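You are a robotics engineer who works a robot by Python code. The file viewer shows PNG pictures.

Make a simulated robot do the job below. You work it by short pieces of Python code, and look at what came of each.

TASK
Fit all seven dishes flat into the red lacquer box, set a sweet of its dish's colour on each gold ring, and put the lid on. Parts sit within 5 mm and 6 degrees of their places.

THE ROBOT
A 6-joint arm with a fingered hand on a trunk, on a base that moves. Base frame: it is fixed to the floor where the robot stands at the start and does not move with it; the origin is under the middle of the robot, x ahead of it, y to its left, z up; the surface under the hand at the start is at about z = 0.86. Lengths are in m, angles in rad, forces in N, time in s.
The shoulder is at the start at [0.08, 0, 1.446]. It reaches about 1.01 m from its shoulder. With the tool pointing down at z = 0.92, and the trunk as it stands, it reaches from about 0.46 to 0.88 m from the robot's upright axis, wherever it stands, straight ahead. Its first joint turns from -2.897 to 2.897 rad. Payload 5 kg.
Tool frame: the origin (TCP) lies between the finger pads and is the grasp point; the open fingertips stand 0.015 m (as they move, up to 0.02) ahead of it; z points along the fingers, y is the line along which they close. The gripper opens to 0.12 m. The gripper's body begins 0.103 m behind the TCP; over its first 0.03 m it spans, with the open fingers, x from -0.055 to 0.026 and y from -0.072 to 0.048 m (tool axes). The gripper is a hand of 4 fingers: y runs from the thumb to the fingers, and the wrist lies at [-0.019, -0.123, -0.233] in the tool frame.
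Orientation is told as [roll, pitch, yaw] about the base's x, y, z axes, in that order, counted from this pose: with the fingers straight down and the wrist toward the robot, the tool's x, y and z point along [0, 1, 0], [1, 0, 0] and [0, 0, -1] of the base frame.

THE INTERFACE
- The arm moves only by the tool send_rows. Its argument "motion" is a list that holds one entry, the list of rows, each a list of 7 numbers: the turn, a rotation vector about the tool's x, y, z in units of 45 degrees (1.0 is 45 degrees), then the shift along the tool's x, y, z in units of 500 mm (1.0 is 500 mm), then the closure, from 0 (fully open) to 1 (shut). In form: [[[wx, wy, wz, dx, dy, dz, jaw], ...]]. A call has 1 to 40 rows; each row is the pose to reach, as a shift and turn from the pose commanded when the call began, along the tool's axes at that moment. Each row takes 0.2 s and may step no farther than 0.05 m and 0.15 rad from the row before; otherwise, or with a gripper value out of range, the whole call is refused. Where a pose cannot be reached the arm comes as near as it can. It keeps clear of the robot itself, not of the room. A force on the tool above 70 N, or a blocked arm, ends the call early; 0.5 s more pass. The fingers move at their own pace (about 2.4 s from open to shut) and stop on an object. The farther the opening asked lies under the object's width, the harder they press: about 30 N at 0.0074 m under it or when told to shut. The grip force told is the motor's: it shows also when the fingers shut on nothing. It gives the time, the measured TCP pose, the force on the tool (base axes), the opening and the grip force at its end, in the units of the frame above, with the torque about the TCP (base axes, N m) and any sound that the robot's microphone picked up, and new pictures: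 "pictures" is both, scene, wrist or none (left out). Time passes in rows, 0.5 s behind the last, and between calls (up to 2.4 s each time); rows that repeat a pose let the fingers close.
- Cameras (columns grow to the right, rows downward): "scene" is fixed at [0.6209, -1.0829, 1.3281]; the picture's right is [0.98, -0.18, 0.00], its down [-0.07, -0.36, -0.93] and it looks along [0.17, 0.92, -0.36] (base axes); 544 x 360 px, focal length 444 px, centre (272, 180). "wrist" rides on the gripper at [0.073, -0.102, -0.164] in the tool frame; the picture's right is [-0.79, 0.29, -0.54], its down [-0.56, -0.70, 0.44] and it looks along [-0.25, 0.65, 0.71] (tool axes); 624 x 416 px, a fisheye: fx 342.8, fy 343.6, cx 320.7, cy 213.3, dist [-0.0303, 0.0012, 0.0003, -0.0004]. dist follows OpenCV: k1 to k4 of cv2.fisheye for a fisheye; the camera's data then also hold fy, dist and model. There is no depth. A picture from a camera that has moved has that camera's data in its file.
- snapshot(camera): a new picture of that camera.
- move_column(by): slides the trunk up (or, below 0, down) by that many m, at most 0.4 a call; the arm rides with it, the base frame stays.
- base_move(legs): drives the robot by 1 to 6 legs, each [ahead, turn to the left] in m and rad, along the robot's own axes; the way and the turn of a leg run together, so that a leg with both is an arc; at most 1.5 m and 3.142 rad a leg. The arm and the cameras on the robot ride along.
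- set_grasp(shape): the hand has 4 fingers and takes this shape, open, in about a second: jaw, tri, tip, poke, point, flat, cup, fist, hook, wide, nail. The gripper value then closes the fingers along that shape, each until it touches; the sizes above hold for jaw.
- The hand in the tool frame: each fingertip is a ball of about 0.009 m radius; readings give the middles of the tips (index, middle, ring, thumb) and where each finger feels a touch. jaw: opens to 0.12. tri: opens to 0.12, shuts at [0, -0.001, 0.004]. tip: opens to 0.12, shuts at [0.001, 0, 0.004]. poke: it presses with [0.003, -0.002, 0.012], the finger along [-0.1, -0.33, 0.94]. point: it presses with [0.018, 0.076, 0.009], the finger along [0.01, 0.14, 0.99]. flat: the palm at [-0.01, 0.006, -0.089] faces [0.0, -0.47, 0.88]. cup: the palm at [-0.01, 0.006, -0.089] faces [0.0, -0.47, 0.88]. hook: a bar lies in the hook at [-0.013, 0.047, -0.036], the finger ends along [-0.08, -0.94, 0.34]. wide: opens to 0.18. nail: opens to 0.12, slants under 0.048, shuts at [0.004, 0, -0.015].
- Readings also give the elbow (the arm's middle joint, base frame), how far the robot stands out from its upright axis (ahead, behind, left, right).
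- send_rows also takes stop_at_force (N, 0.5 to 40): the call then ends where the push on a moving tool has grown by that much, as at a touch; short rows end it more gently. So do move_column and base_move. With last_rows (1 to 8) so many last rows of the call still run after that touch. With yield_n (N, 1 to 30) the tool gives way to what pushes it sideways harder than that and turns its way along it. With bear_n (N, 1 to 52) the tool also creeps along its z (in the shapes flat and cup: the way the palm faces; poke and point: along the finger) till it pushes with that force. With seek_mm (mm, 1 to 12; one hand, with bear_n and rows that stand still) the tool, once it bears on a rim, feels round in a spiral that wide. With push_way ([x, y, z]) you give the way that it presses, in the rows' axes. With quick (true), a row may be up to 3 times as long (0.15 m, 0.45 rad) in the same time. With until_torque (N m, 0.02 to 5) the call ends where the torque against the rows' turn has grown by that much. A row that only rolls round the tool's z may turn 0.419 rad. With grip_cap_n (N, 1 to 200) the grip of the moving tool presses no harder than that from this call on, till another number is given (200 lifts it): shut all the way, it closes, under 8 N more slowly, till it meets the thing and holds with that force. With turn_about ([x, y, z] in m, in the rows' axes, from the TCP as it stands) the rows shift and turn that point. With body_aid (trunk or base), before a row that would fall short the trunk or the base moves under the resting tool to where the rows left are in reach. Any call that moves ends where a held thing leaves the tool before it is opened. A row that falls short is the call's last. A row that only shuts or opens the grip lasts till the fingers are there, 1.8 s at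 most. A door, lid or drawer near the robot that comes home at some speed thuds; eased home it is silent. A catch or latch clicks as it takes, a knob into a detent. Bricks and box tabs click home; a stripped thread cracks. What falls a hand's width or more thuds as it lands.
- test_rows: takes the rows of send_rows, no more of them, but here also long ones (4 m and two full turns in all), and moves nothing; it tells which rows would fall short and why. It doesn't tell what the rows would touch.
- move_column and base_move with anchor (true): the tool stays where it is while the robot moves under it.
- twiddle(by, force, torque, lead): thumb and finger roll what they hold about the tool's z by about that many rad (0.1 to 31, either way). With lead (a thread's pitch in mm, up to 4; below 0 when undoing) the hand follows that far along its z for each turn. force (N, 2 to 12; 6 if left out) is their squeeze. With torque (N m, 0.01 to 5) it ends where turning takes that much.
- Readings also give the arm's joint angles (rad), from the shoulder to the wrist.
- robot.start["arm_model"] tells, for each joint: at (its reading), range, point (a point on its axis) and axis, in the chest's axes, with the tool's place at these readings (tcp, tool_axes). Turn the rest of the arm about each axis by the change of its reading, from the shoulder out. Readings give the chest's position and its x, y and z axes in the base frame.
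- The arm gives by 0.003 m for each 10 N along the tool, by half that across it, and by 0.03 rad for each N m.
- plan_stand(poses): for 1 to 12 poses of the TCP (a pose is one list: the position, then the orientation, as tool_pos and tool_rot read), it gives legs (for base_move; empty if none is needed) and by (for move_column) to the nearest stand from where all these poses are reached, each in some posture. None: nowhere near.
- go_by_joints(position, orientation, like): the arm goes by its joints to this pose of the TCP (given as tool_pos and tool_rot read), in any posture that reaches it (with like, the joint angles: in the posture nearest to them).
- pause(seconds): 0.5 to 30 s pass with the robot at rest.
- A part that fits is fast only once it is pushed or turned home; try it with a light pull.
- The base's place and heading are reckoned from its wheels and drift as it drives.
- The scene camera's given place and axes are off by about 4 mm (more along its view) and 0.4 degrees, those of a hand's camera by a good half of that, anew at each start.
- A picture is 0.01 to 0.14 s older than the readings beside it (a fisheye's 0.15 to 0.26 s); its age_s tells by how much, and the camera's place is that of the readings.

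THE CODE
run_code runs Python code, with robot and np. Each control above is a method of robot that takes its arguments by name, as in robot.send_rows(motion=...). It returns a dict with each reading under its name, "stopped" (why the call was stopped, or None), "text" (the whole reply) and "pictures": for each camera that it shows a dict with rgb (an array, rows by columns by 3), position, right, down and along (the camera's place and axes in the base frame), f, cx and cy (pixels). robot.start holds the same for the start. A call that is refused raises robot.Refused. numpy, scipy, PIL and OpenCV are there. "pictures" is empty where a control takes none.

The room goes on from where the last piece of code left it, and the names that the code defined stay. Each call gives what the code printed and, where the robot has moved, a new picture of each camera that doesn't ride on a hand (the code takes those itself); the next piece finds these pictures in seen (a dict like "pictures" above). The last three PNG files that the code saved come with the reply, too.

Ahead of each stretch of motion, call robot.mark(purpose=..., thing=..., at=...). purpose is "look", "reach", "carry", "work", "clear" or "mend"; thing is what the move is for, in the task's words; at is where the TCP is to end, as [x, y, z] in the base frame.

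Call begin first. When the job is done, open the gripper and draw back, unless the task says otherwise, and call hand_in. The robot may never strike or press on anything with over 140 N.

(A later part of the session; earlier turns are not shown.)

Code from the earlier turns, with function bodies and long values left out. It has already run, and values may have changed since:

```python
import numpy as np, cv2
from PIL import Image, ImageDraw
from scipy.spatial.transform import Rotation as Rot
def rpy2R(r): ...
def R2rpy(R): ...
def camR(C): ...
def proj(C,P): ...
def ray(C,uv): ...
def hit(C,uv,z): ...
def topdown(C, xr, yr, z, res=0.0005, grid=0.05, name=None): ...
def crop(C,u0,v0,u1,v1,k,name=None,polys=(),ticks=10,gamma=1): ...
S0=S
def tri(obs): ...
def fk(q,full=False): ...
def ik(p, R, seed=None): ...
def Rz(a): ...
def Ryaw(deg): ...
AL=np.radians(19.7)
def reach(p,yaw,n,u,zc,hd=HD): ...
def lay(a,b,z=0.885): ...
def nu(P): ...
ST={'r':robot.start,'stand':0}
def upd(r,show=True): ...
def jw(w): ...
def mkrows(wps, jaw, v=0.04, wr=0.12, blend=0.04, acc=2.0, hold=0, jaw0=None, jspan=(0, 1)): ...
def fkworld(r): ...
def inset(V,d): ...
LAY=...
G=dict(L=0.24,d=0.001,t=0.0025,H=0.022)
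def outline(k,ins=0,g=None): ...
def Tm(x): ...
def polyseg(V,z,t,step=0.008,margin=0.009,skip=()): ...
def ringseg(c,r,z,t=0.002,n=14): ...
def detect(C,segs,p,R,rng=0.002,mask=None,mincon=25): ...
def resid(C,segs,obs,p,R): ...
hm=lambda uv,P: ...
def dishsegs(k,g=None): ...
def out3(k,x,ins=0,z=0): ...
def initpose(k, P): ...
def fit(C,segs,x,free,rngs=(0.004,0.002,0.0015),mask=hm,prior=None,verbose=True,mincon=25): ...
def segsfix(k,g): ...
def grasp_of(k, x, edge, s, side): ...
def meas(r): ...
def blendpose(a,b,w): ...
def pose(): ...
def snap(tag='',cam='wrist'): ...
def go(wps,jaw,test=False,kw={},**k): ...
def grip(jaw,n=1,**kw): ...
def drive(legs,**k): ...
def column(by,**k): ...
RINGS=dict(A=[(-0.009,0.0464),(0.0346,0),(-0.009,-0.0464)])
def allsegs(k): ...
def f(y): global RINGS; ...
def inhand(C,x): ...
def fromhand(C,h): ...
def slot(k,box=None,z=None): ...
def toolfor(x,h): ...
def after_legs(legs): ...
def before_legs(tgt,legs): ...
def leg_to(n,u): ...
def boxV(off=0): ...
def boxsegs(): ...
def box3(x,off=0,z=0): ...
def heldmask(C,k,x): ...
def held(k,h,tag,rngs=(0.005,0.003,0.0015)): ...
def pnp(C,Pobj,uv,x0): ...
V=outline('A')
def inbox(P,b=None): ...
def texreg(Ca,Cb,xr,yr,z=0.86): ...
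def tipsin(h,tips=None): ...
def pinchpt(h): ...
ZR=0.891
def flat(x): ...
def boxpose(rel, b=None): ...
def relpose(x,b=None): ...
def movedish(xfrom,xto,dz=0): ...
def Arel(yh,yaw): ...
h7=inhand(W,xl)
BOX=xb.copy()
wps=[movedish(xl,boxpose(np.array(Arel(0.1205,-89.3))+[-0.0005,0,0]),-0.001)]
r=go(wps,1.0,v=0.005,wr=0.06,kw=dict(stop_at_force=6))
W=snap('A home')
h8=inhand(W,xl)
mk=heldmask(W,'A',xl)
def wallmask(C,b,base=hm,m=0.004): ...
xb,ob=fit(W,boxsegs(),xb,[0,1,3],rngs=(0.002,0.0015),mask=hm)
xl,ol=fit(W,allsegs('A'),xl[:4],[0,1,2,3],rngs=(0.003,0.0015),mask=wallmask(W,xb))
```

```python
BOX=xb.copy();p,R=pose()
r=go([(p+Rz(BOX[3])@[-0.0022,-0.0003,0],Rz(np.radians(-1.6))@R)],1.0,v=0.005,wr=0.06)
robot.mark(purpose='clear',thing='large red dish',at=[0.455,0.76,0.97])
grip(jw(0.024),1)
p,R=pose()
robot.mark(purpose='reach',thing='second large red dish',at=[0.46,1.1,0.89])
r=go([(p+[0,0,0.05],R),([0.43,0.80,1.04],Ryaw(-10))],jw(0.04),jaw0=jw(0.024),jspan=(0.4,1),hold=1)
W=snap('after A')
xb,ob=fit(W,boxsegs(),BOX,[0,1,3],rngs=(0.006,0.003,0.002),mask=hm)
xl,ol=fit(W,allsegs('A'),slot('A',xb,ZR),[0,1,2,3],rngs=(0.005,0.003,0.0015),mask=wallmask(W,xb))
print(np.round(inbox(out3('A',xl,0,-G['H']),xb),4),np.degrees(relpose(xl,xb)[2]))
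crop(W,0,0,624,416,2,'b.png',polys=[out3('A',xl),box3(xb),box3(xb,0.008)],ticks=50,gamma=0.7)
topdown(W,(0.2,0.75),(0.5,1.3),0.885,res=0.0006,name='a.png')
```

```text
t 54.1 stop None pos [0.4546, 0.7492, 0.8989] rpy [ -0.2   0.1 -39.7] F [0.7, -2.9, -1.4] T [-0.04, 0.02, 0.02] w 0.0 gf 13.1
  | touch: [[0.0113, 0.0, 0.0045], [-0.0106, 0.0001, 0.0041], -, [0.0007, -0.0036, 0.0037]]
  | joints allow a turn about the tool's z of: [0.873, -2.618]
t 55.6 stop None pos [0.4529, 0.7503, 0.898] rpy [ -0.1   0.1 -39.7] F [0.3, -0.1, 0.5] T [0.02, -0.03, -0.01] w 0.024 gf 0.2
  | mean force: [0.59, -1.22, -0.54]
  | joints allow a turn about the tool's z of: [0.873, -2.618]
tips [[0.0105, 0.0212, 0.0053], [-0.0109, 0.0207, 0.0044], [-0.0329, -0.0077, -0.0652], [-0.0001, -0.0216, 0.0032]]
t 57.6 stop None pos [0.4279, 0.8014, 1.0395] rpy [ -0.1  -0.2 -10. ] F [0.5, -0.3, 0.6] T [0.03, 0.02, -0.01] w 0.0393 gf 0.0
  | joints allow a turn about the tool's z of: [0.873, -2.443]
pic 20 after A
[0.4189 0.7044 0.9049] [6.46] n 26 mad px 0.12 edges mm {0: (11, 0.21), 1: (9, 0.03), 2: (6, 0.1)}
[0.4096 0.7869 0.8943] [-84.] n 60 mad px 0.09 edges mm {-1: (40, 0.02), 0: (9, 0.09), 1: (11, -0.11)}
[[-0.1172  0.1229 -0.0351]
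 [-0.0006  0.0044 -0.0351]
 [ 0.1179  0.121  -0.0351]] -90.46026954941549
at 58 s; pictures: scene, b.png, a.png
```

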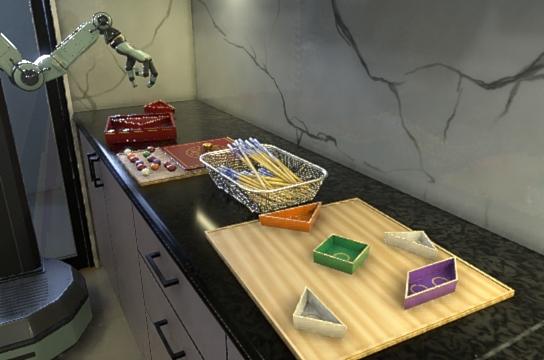

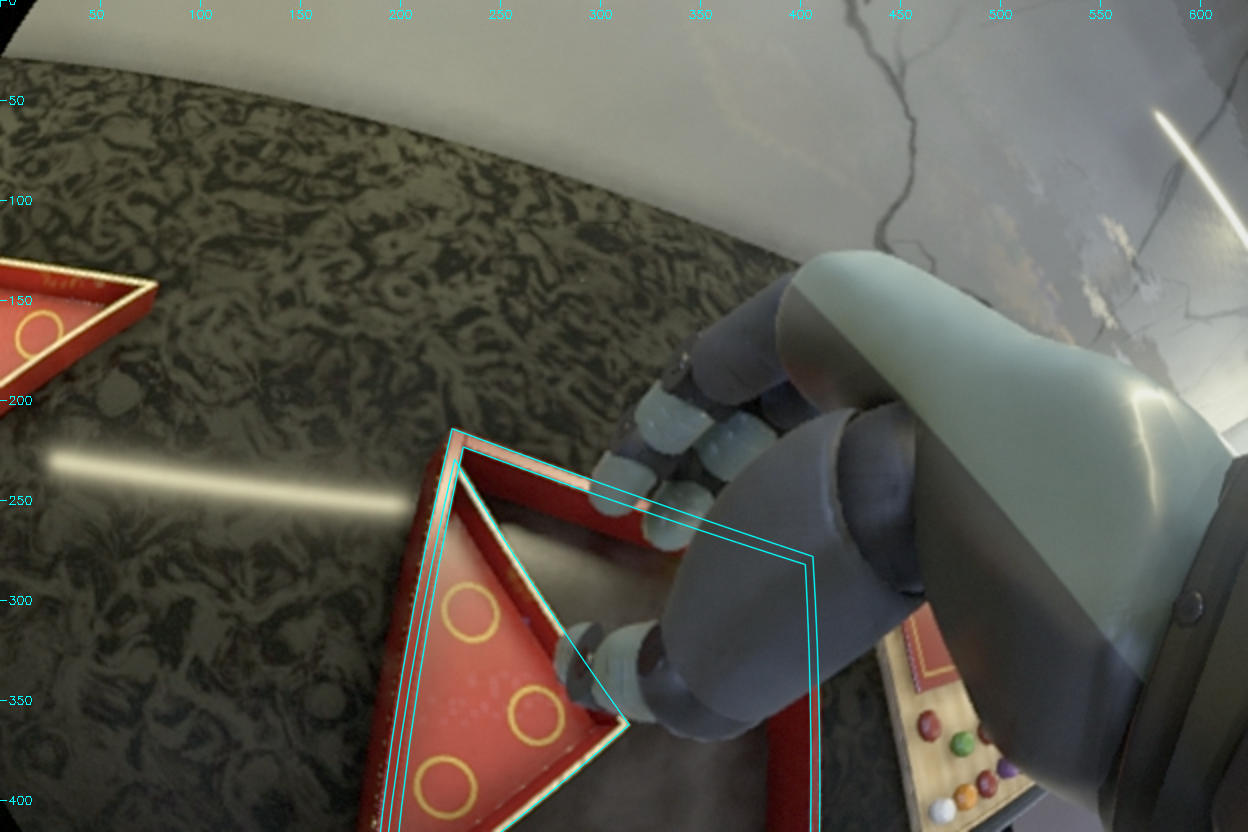

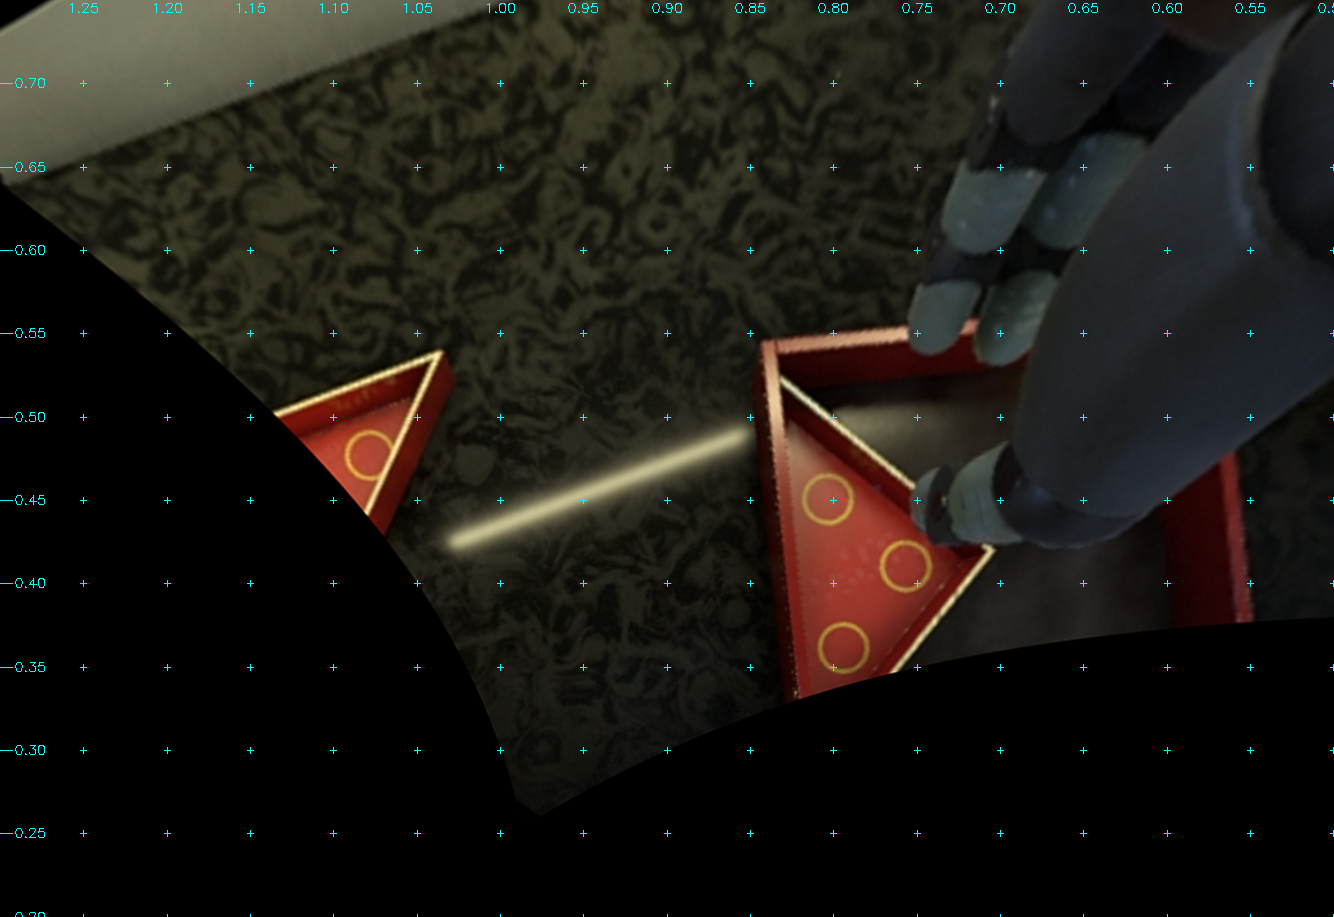

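```python
BOX=xb.copy()
RINGS['B']=None
# dish B uses the same model as A, turned
LAY['B0']=LAY['B']
tip=hit(W,np.array([78.5,141]),0.886);print(tip)
a=np.radians(200);x=np.r_[tip[:2]-Rz(a)[:2,:2]@V[2],0.886,a]
xr,_=fit(W,allsegs('A'),x,[0,1,2,3],rngs=(0.005,0.003,0.002));print(nu(out3('A',xr)))
P=Tm(xr)[0]+Tm(xr)[1]@[0.0175,0,0];yaw=np.degrees(xr[3])-180
print(P,yaw,[ (zc,reach([P[0],P[1],0.884],yaw,0.05,0.641,zc,AL-np.radians(92.4))[0].round(2)) for zc in (1.28,1.305,1.33)])
hov=np.array([P[0],P[1]-0.02,1.125])
go([(hov,Ryaw(yaw))],jw(0.05),jaw0=jw(0.04),test=True)
```

```text
[0.53975771 1.03430764 0.886     ]
[0.4606 1.1297 0.8882] [200.46] n 36 mad px 0.09 edges mm {-1: (14, -0.02), 1: (11, 0.17), 2: (11, -0.03)}
[[0.85190035 1.02637996 0.88820833]
 [0.73588478 0.90724465 0.88820833]
 [0.85502008 0.79122908 0.88820833]]
[0.44421821 1.12356022 0.88820833] 20.46009315349326 [(1.28, array([-2.09,  1.01,  0.  ,  0.73, -0.3 , -1.17,  0.5 ])), (1.305, array([-2.09,  1.01,  0.  ,  0.66, -0.31, -1.1 ,  0.53])), (1.33, array([-2.09,  1.02,  0.  ,  0.57, -0.32, -1.02,  0.55]))]
10 every row is in reach
fingertips at the last pose, as now bent (base frame): [[0.468, 1.124, 1.121], [0.475, 1.103, 1.122], [0.449, 1.07, 1.192], [0.417, 1.094, 1.123]]
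at 58 s; pictures: scene
```

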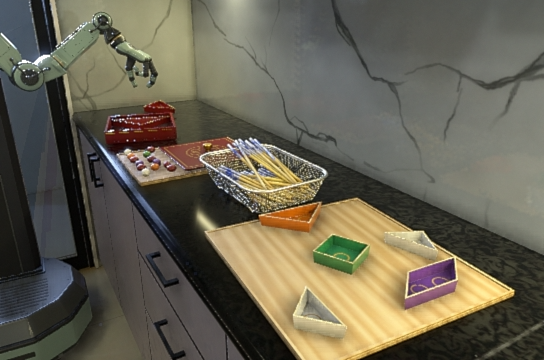

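```python
robot.mark(purpose='reach',thing='second large red dish',at=[0.444,1.124,0.884])
hov=np.array([P[0],P[1]-0.045,1.10])
r=go([(hov,Ryaw(yaw))],jw(0.054),jaw0=jw(0.04))
r=column(-0.13);print(r['fingertips'])
W=snap('hover R2')
xr2,_=fit(W,allsegs('A'),xr,[0,1,2,3],rngs=(0.006,0.004,0.002))
crop(W,0,0,624,416,2,'b.png',polys=[out3('A',xr2)],ticks=50,gamma=0.7)
```

```text
t 60.0 stop None pos [0.4458, 1.0794, 1.1004] rpy [-0.1  0.  20.5] F [0.3, -0.1, 0.2] T [-0.03, 0.02, -0.01] w 0.0532 gf 0.0
  | joints allow a turn about the tool's z of: [0.698, -1.222]
t 62.1 stop None pos [0.4441, 1.0791, 0.9706] rpy [ 0.  -0.2 20.5] F [-0.3, -0.5, 0.4] T [-0.03, 0.0, 0.04] w 0.0532 gf 0.0
chest [-0.1685, 0.621, 1.3161] q [-2.051, 0.925, 0.0, 1.059, -0.253, -1.386, 0.389]
[[0.0114, 0.0355, 0.0053], [-0.0108, 0.0357, 0.0054], [-0.0329, -0.0077, -0.0652], [-0.0002, -0.0376, 0.0034]]
pic 21 hover R2
[0.4631 1.1298 0.8844] [199.97] n 82 mad px 0.11 edges mm {-1: (33, 0.0), 0: (17, 0.02), 1: (14, 0.11), 2: (18, -0.03)}
at 62 s; pictures: scene, b.png
```

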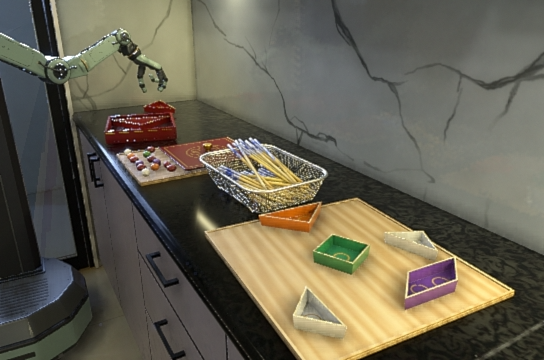

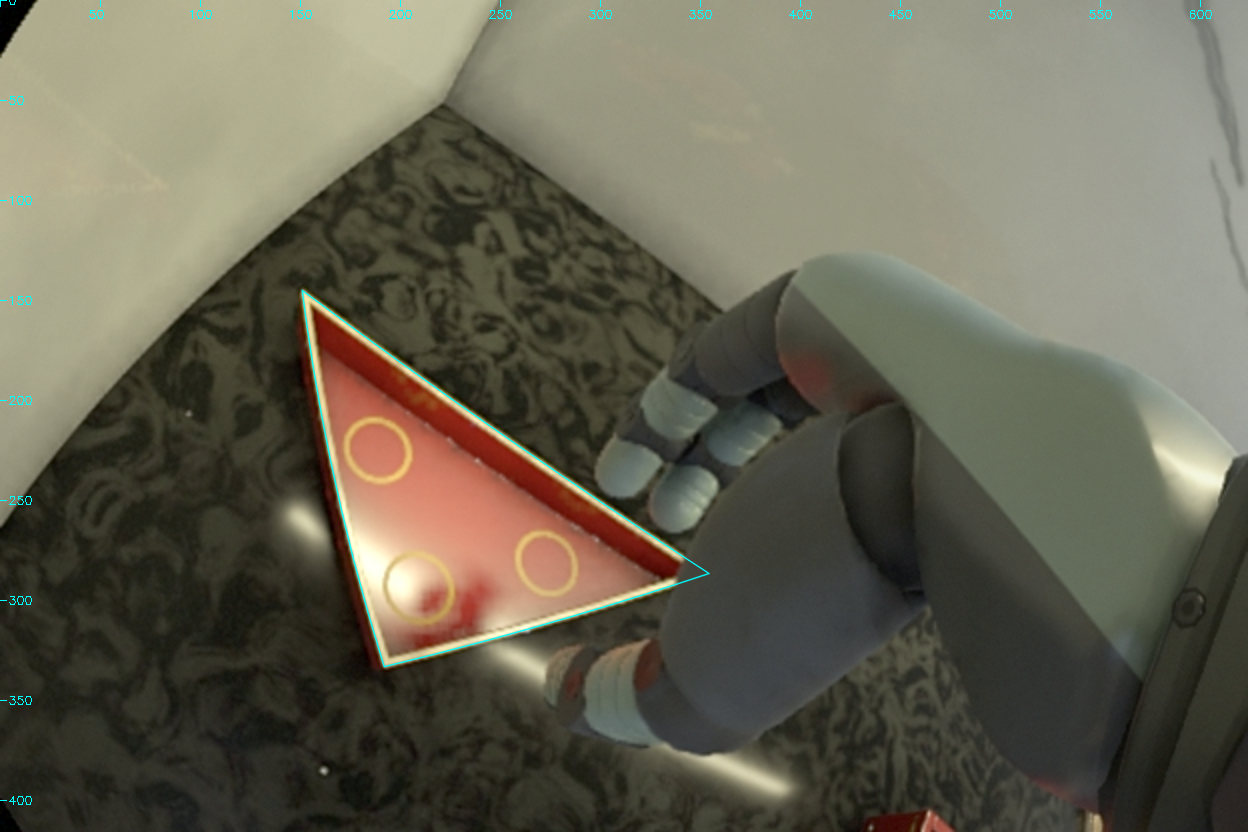

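```python
print('wall',nu(hit(W,np.array([(0,262.),(100,148),(221,52)]),0.86)))
P=Tm(xr2)[0]+Tm(xr2)[1]@[0.0165,0,0];yaw=np.degrees(xr2[3])-180
r=go([([P[0],P[1],0.935],Ryaw(yaw)),([P[0],P[1],0.905],Ryaw(yaw))],jw(0.054),v=0.03,blend=0.025)
W=snap('low R2');xr3,_=fit(W,allsegs('A'),xr2,[0,1,2,3],rngs=(0.005,0.002))
P=Tm(xr3)[0]+Tm(xr3)[1]@[0.0165,0,0];yaw=np.degrees(xr3[3])-180
r=go([([P[0],P[1],xr3[2]-0.003],Ryaw(yaw))],jw(0.054),v=0.008,kw=dict(stop_at_force=4))
if not r['stopped']:
    r=grip(jw(0.074),2,grip_cap_n=200)
    W=snap('spread R2');xr4,_=fit(W,allsegs('A'),xr3,[0,1,2,3],rngs=(0.005,0.002));hB=inhand(W,xr4);print(tipsin(hB))
    crop(W,100,100,450,416,3,'b.png',ticks=50,gamma=0.7)
    S=snap('',cam='scene');crop(S,120,50,200,130,12,'a.png')
```

```text
wall [[0.69073814 1.07036014 0.86      ]
 [0.83398358 1.07000764 0.86      ]
 [1.06693841 1.0703048  0.86      ]]
t 63.4 stop None pos [0.4506, 1.1252, 0.9048] rpy [ 0.1  0.1 20.1] F [-0.6, -0.2, -0.3] T [0.02, -0.02, 0.0] w 0.0531 gf 0.1
  | joints allow a turn about the tool's z of: [0.175, -0.698]
pic 22 low R2
[0.4637 1.1307 0.8764] [199.86] n 54 mad px 0.12 edges mm {-1: (23, 0.01), 0: (18, 0.07), 1: (2, 0.18), 2: (11, -0.03)}
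t 65.2 stop stopped in row 5: the force on the tool changed by as much as was asked; the commanded pose now lies on the row's line, as far along as the tool got pos [0.4489, 1.1253, 0.8873] rpy [ 0.  -0.3 20. ] F [-0.7, 0.2, 1.9] T [-0.01, -0.1, 0.02] w 0.0532 gf 0.1
  | touch: [-, [-0.0111, 0.0539, 0.0021], -, -]
  | joints allow a turn about the tool's z of: [0.175, -0.698]
  | stopped in row 5: the force on the tool changed by as much as was asked; the commanded pose now lies on the row's line, as far along as the tool got
at 65 s; pictures: scene
```

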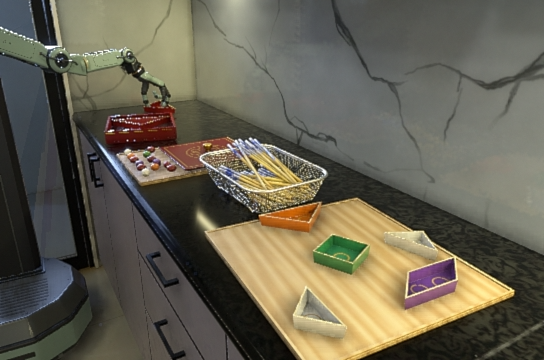

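```python
S=snap('',cam='scene');W=snap('touch R2')
p,R=pose();tips=np.array(ST['r']['fingertips']);print(tips)
im=crop(S,125,55,190,120,15,None,gamma=0.7)
for t in tips:
    uv=(proj(S,p+R@t+[0.009,0.006,0])-[125,55]+0.5)*15;cv2.circle(im,(int(uv[0]),int(uv[1])),4,(0,255,255),1)
Image.fromarray(im).save('a.png')
crop(S0,135,15,225,95,12,'c.png',gamma=0.7)
xr4,_=fit(W,allsegs('A'),xr2,[0,1,3],rngs=(0.005,0.002));print(tipsin(inhand(W,xr4)))
crop(W,100,100,450,416,3,'b.png',ticks=50,gamma=0.7,polys=[out3('A',xr4)])
```

```text
pic 23 
pic 24 touch R2
[[ 0.0114  0.0355  0.0053]
 [-0.0108  0.0357  0.0054]
 [-0.0329 -0.0077 -0.0652]
 [-0.0002 -0.0376  0.0034]]
[0.4638 1.1302 0.8844] [200.09] n 47 mad px 0.15 edges mm {-1: (19, 0.04), 0: (17, -0.03), 1: (1, -0.07), 2: (10, -0.45)}
[[-0.0199 -0.0115 -0.0021]
 [-0.0201  0.0107 -0.0022]
 [ 0.0532 -0.0001 -0.0006]]
at 65 s; pictures: a.png, c.png, b.png
```

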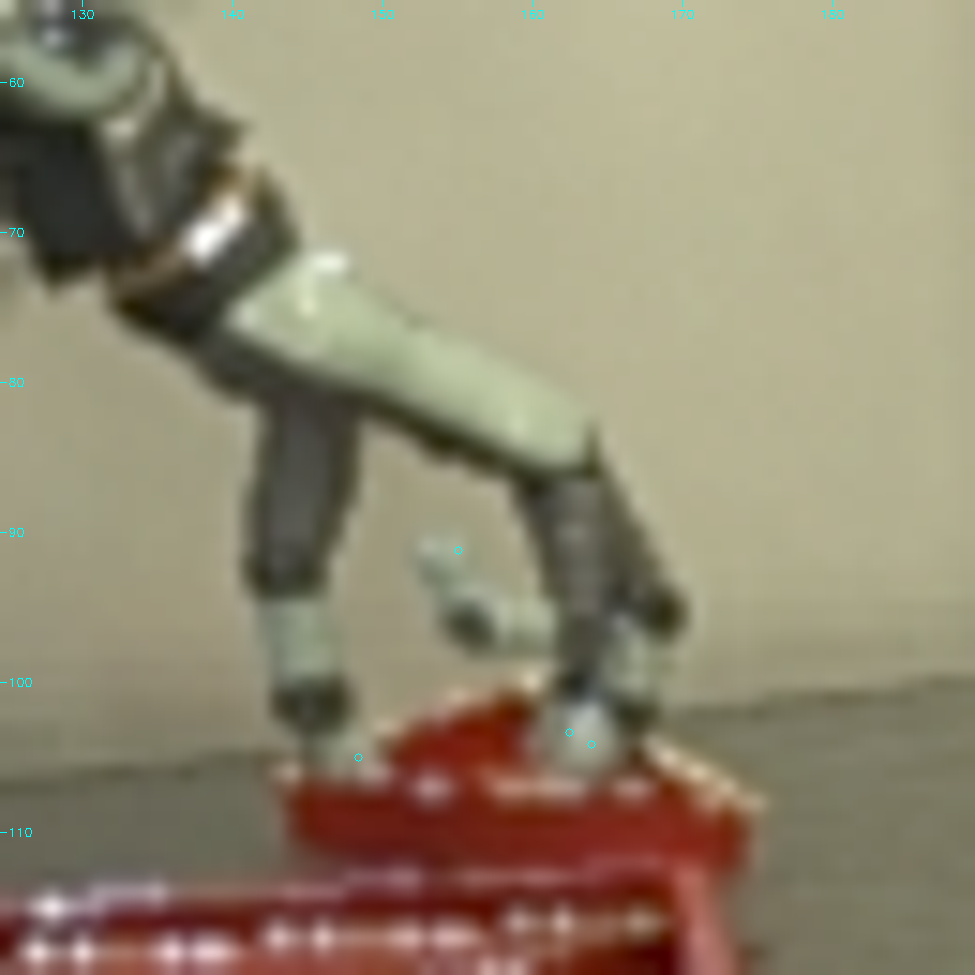

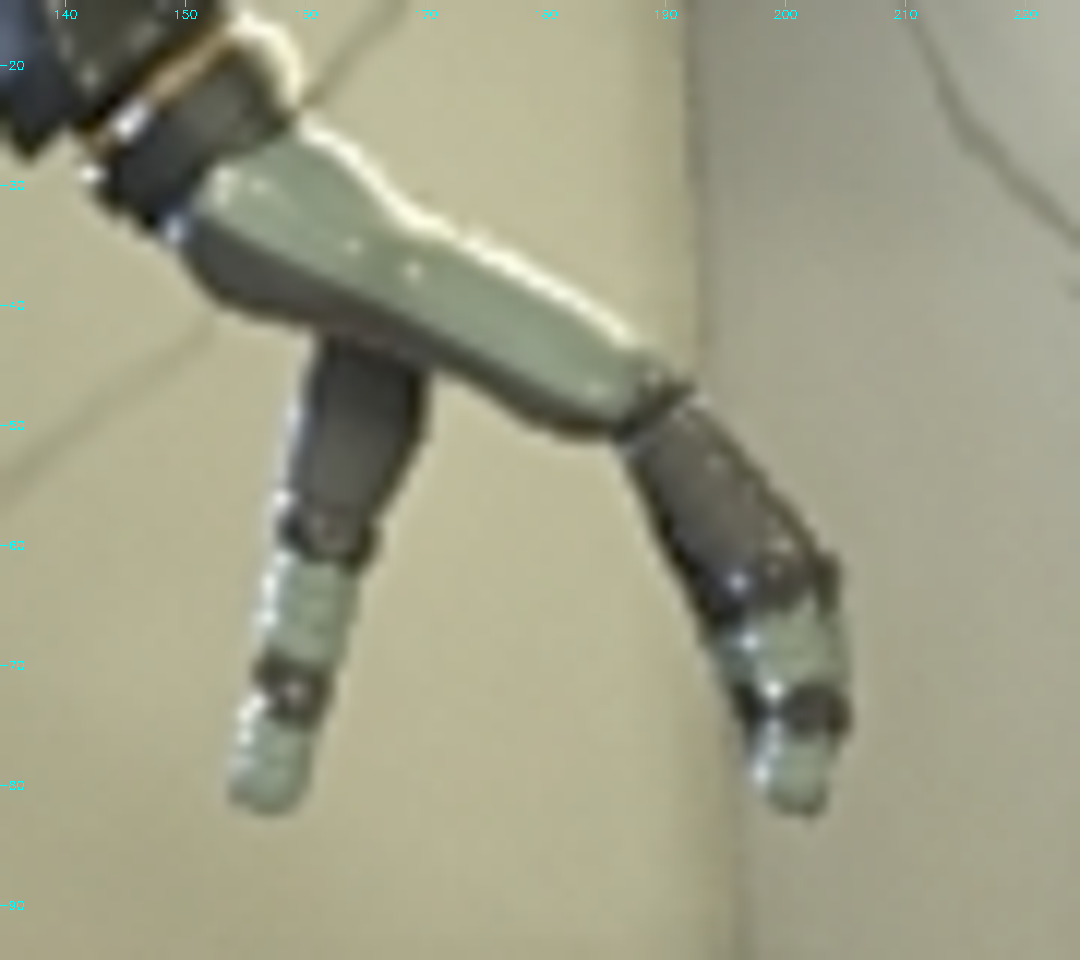

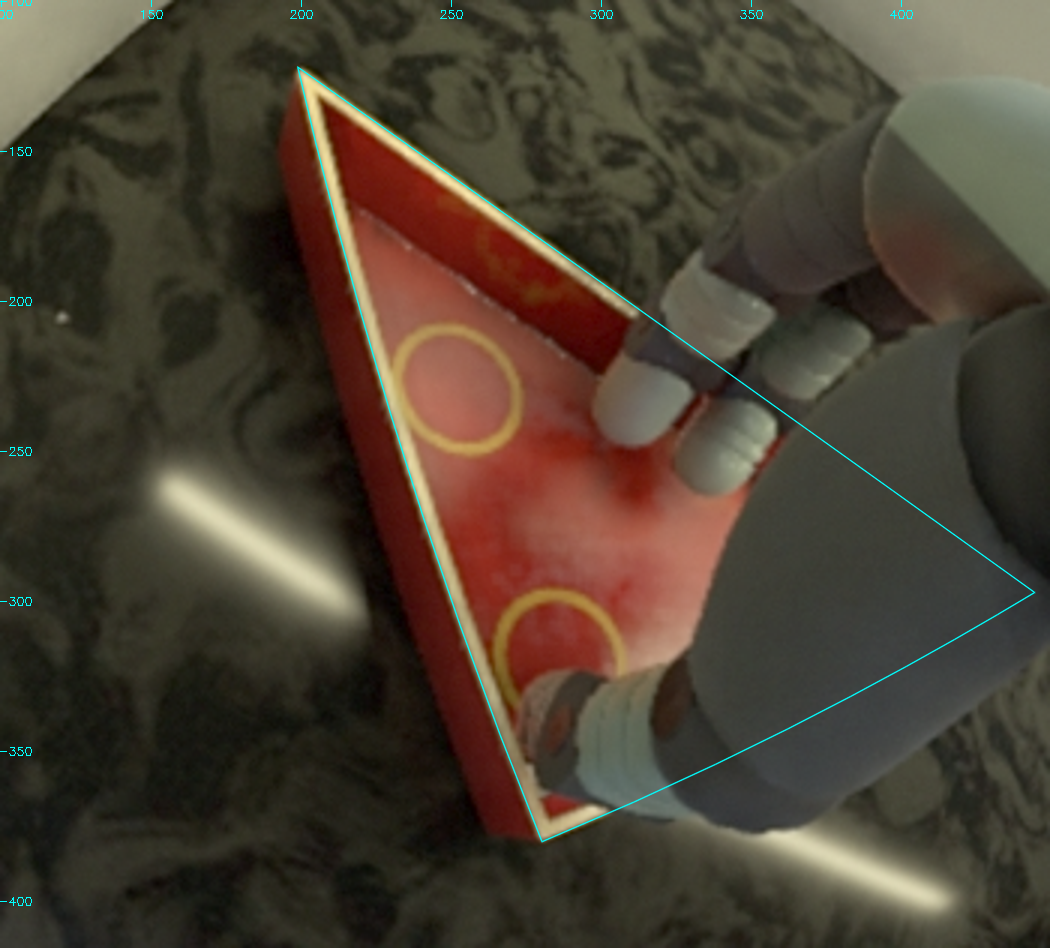

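```python
robot.mark(purpose='mend',thing='second large red dish',at=[0.44,1.08,0.88])
P,yaw=grasp_of('A',xr4,1,0.056,'F');print(P,yaw)
p,R=pose()
wps=[(p+[0,0,0.024],R),([P[0],P[1],0.912],Ryaw(yaw)),([P[0],P[1],0.90],Ryaw(yaw))]
go(wps,jw(0.026),test=True)
r=go(wps,jw(0.026),jaw0=jw(0.054),v=0.02,blend=0.012,jspan=(0,0.7))
W=snap('low R2b');xr5,_=fit(W,allsegs('A'),xr4,[0,1,3],rngs=(0.005,0.002))
P,yaw=grasp_of('A',xr5,1,0.056,'F')
r=go([([P[0],P[1],0.8795],Ryaw(yaw))],jw(0.026),v=0.008,kw=dict(stop_at_force=4))
r=grip(1.0,2,grip_cap_n=18)
W=snap('gripped R2');xr6,_=fit(W,allsegs('A'),xr5,[0,1,2,3],rngs=(0.005,0.002));hB0=inhand(W,xr6);print(tipsin(hB0))
crop(W,100,50,450,416,3,'b.png',ticks=50,gamma=0.7,polys=[out3('A',xr6)])
```

```text
[0.44246197 1.08020829 0.88443273] 65.0939397419893
10 every row is in reach
fingertips at the last pose, as now bent (base frame): [[0.447, 1.118, 0.895], [0.467, 1.109, 0.895], [0.468, 1.059, 0.966], [0.426, 1.047, 0.897]]
t 67.5 stop None pos [0.4403, 1.08, 0.9002] rpy [ 0.2  0.3 64.7] F [0.5, 0.5, 0.1] T [-0.03, 0.01, -0.01] w 0.0268 gf 0.0
  | joints allow a turn about the tool's z of: [1.396, -0.349]
pic 25 low R2b
[0.4617 1.1262 0.8844] [200.23] n 52 mad px 0.16 edges mm {-1: (25, -0.25), 0: (18, -0.06), 1: (9, -0.11)}
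t 69.0 stop None pos [0.4407, 1.0762, 0.8795] rpy [ 0.3  0.1 64.9] F [-0.1, 0.7, 0.7] T [0.01, -0.01, -0.07] w 0.0268 gf 0.1
  | touch: [-, [-0.0164, 0.0197, 0.0149], -, -]
  | joints allow a turn about the tool's z of: [1.396, -0.349]
t 71.3 stop None pos [0.4409, 1.0758, 0.879] rpy [ 0.3  0.1 64.9] F [1.4, 0.1, -0.5] T [0.06, -0.01, -0.05] w 0.0026 gf 17.6
  | mean force: [0.04, 0.08, 0.41]
  | touch: [[0.0095, 0.005, 0.0072], [-0.0111, 0.0038, 0.0041], -, [0.0004, 0.0009, 0.0021]]
  | joints allow a turn about the tool's z of: [1.396, -0.349]
tips [[0.0109, 0.0105, 0.0036], [-0.0108, 0.0114, 0.0022], [-0.0321, -0.0077, -0.0726], [-0.0002, -0.007, 0.003]]
pic 26 gripped R2
[0.4629 1.126  0.8835] [200.53] n 53 mad px 0.13 edges mm {-1: (21, -0.01), 0: (18, 0.02), 1: (6, 0.01), 2: (8, -0.23)}
[[ 0.0382  0.0238 -0.0076]
 [ 0.0223  0.0386 -0.0062]
 [ 0.0429  0.044  -0.007 ]]
at 71 s; pictures: scene, b.png
```

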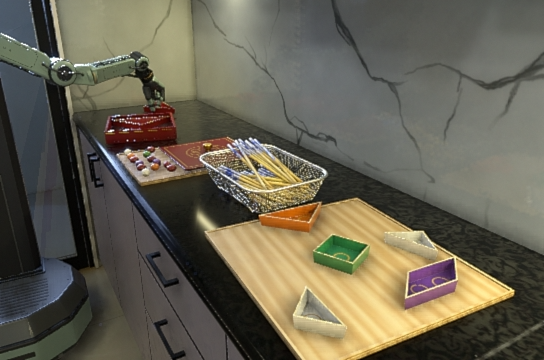

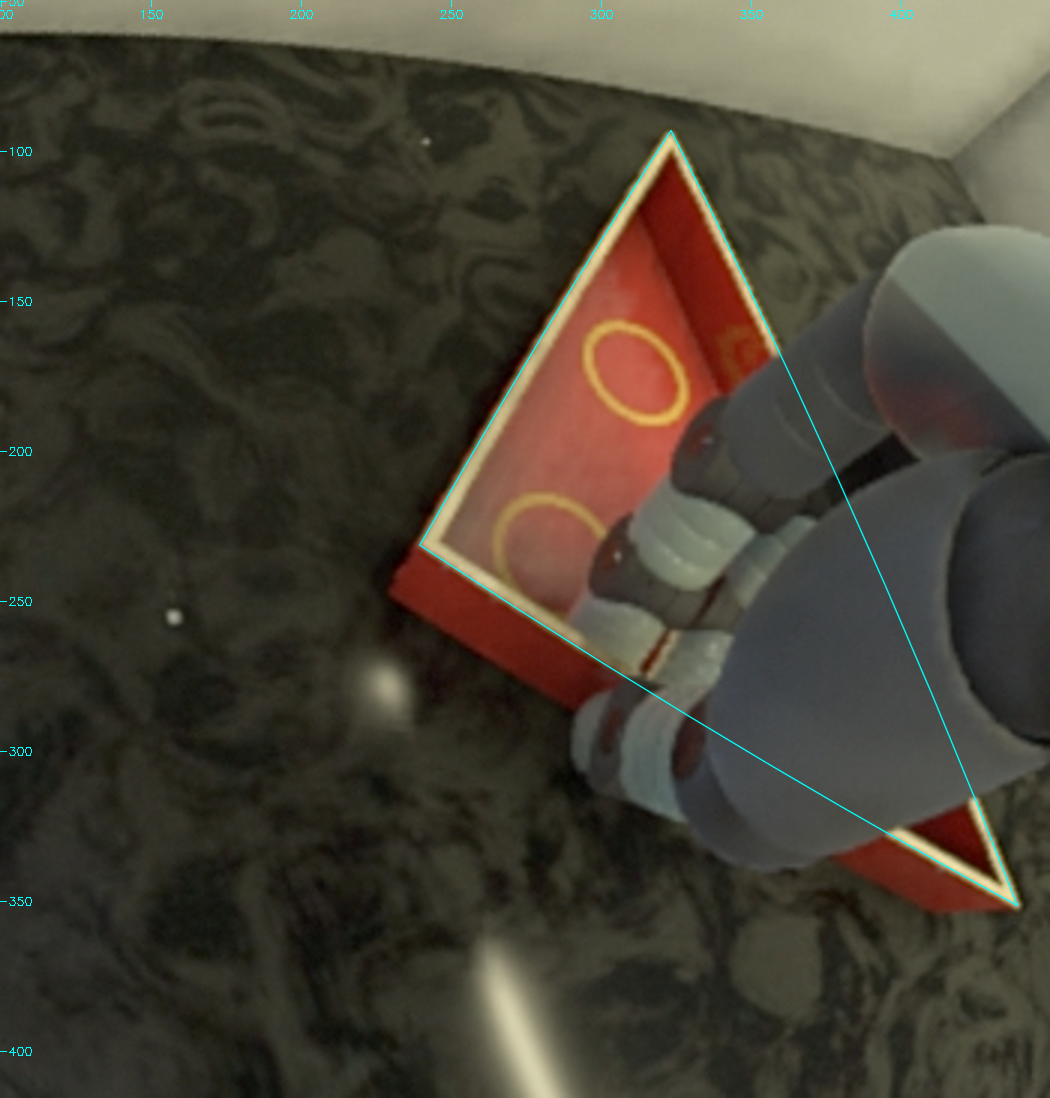

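```python
def Rx(d): return Rot.from_euler('x',d,degrees=True).as_matrix()
robot.mark(purpose='carry',thing='second large red dish',at=[0.46,0.67,0.886])
p,R=pose()
r=go([(p+[0,0,0.02],R@Rx(-12)),(p+[-0.002,-0.02,0.06],R@Rx(-16))],1.0,v=0.018,wr=0.07,blend=0.015);print(r['fingertips'])
W,xl,hB=held('A',(Rx(16)@hB0[0],Rx(16)@hB0[1]),'B lifted',rngs=(0.008,0.005,0.003,0.0015));print(tipsin(hB))
crop(W,100,50,500,416,3,'b.png',ticks=50,gamma=0.7,polys=[out3('A',xl)])
```

```text
t 73.4 stop None pos [0.4393, 1.0574, 0.9397] rpy [  0.5 -15.9  65. ] F [-0.2, 0.5, -2.2] T [-0.11, 0.06, -0.01] w 0.0021 gf 18.1
  | touch: [[0.011, 0.0059, 0.0021], [-0.0117, 0.0073, 0.0022], -, [-0.0003, 0.0009, 0.0054]]
  | joints allow a turn about the tool's z of: [2.269, -0.873]
[[0.0116, 0.0108, 0.0055], [-0.0116, 0.013, 0.0055], [-0.0328, -0.0055, -0.0773], [-0.0007, -0.0049, 0.0014]]
pic 27 B lifted
[0.4433 1.0925 0.962 ] [-152.72   -1.65    6.79] n 15 mad px 0.10 edges mm {-1: (3, 0.17), 0: (8, 0.0), 1: (4, 0.0)}
  in hand [ 0.0116  0.0391 -0.012 ] [-171.2   19.   -50. ]
[[ 0.0148  0.0144 -0.0262]
 [-0.0009  0.0314 -0.0233]
 [ 0.02    0.0341 -0.0266]]
at 73 s; pictures: scene, b.png
```

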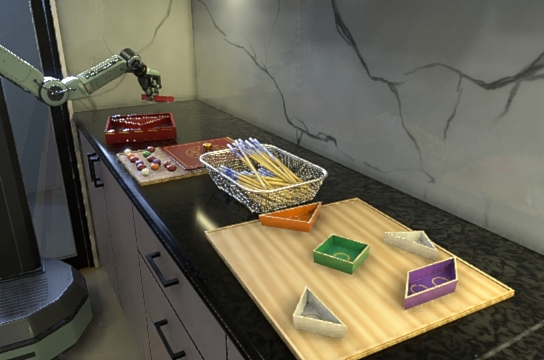

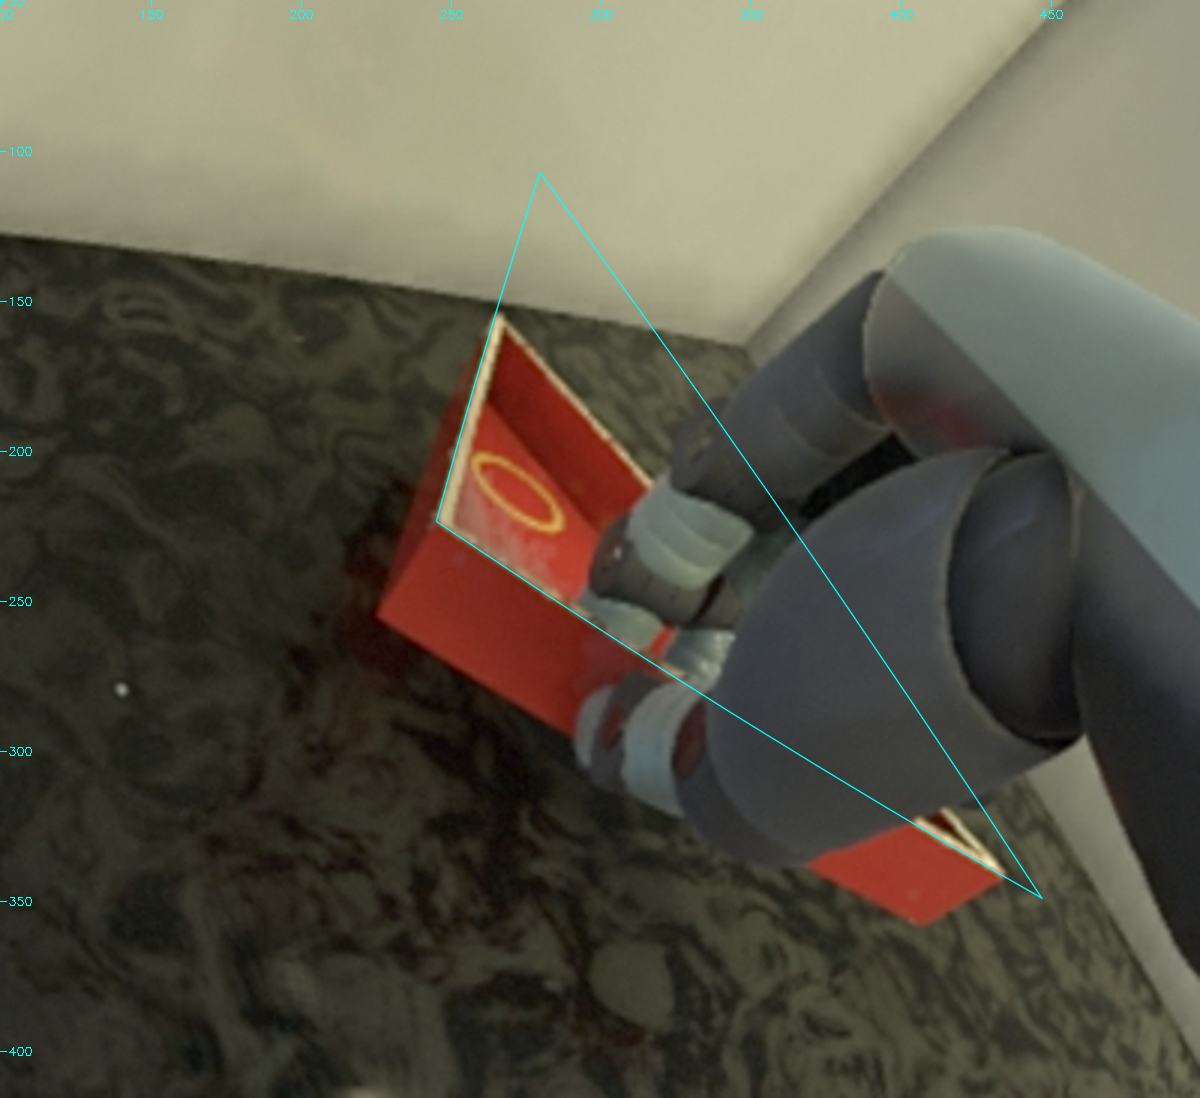

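```python
x=pnp(W,[[*V[0],0],[*V[1],0],[*V[1],-G['H']],[*V[2],0],[*V[2],-G['H']]],[(265.5,152.5),(245,223.5),(225,255),(433.5,341.5),(406.5,358.5)],fromhand(W,(Rx(28)@hB0[0],Rx(28)@hB0[1])))
xl,ol=fit(W,allsegs('A'),x,[0,1,2,3,4,5],rngs=(0.003,0.0015));hB=inhand(W,xl)
print('turn in hand',np.degrees(Rot.from_matrix(hB[1]@hB0[1].T).as_rotvec()));print(tipsin(hB));print(out3('A',xl,0,-G['H']))
crop(W,200,120,460,380,4,'b.png',ticks=50,gamma=0.7,polys=[out3('A',xl),out3('A',xl,0,-G['H'])])
```

```text
pnp res 2.26
[0.4606 1.1107 0.9292] [-156.87  -13.68    7.93] n 42 mad px 0.11 edges mm {-1: (14, 0.07), 0: (18, 0.03), 1: (5, 0.14), 2: (5, -0.52)}
turn in hand [31.64686586  1.99619977 -2.31458797]
[[ 0.0403  0.0251 -0.0048]
 [ 0.0234  0.0411 -0.0032]
 [ 0.0436  0.0447 -0.0094]]
[[0.44504271 1.22506557 0.87790722]
 [0.38622818 1.0761252  0.92274526]
 [0.5401026  1.01340853 0.91625538]]
at 73 s; pictures: b.png
```

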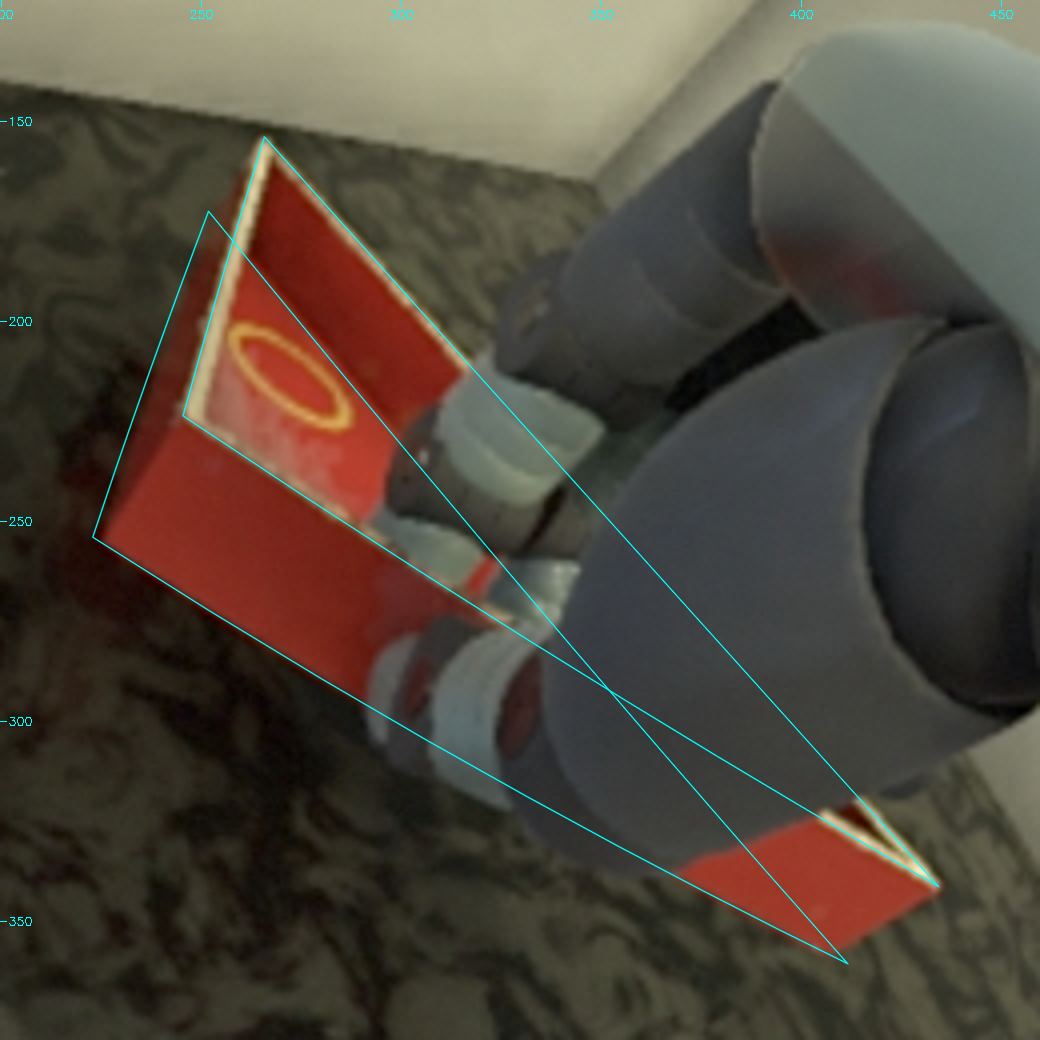

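```python
G['H']=0.024
def pinch_to(k,x,xt,ztcp,dyaw=0):
    # keep the present lean; bring the pinched rim point over its place
    p,R=pose();pp=Tm(x)[1].T@(p-Tm(x)[0]);pp[2]=0
    cur=Tm(x)[0]+Tm(x)[1]@pp;new=Tm(xt)[0]+Tm(xt)[1]@pp
    Q=Rz((xt[3]+np.radians(dyaw)-x[3]+np.pi)%(2*np.pi)-np.pi);P=new+Q@(p-cur);P[2]=ztcp
    return P,Q@R
xB=boxpose([0.0805,0,np.pi])
tgt=pinch_to('A',xl,xB,0.975,-2);print(tgt[0],np.degrees(R2rpy(tgt[1])))
p,R=pose()
wps=[(p+[0,-0.04,0.055],R),(tgt[0]+[0,0.06,0.02],tgt[1]),tgt]
go(wps,1.0,v=0.035,acc=3,test=True)
r=go(wps,1.0,v=0.035,acc=3);print(r['fingertips'],r['joint angles'])
W,xl,hB=held('A',hB,'B over box',rngs=(0.004,0.003,0.0015));print(tipsin(hB))
mk=heldmask(W,'A',xl)
xb,ob=fit(W,boxsegs(),BOX,[0,1,3],rngs=(0.007,0.004,0.002),mask=mk)
xa,_=fit(W,allsegs('A'),boxpose([0,0.0815,-np.pi/2],xb),[0,1,2,3],rngs=(0.005,0.003,0.0015),mask=wallmask(W,xb,mk))
crop(W,0,0,624,416,2,'b.png',ticks=50,gamma=0.7,polys=[out3('A',xl),out3('A',xa),box3(xb),box3(xb,0.008)])
```

```text
[0.46120473 0.66626708 0.975     ] [  0.31211685 -15.93071396  46.32055261]
15 every row is in reach
fingertips at the last pose, as now bent (base frame): [[0.461, 0.683, 0.972], [0.479, 0.668, 0.973], [0.467, 0.624, 1.048], [0.458, 0.663, 0.971]]
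t 76.9 stop None pos [0.4596, 0.667, 0.9737] rpy [  0.4 -16.3  46.5] F [0.0, 0.1, -1.9] T [-0.12, 0.07, 0.03] w 0.0025 gf 18.5
  | touch: [[0.0108, 0.004, 0.0015], [-0.0125, 0.0059, 0.0008], -, [0.0002, 0.0003, 0.0066]]
  | joints allow a turn about the tool's z of: [1.92, -1.047]
[[0.0104, 0.0097, 0.0041], [-0.0128, 0.012, 0.0038], [-0.0328, -0.0055, -0.0773], [0.0004, -0.0061, 0.002]] [-1.223, 0.459, 0.0, 1.833, 0.658, -1.578, -0.604]
pic 28 B over box
[0.4981 0.7103 0.9648] [-176.69  -10.07   10.72] n 45 mad px 0.12 edges mm {-1: (14, 0.12), 0: (18, 0.01), 1: (5, 0.04), 2: (8, -0.35)}
  in hand [0.0021 0.0527 0.025 ] [-158.    22.3  -42.2]
[[ 0.0404  0.0266 -0.0042]
 [ 0.0231  0.0422 -0.0026]
 [ 0.0441  0.044  -0.0104]]
[0.4149 0.7039 0.9049] [5.25] n 43 mad px 0.25 edges mm {0: (5, -0.46), 1: (1, -0.38), 2: (29, -0.14), 3: (8, -0.04)}
[0.4084 0.7848 0.8914] [-84.76] n 90 mad px 0.11 edges mm {-1: (29, 0.08), 0: (17, 0.03), 1: (18, 0.01), 2: (26, -0.07)}
at 77 s; pictures: scene, b.png
```

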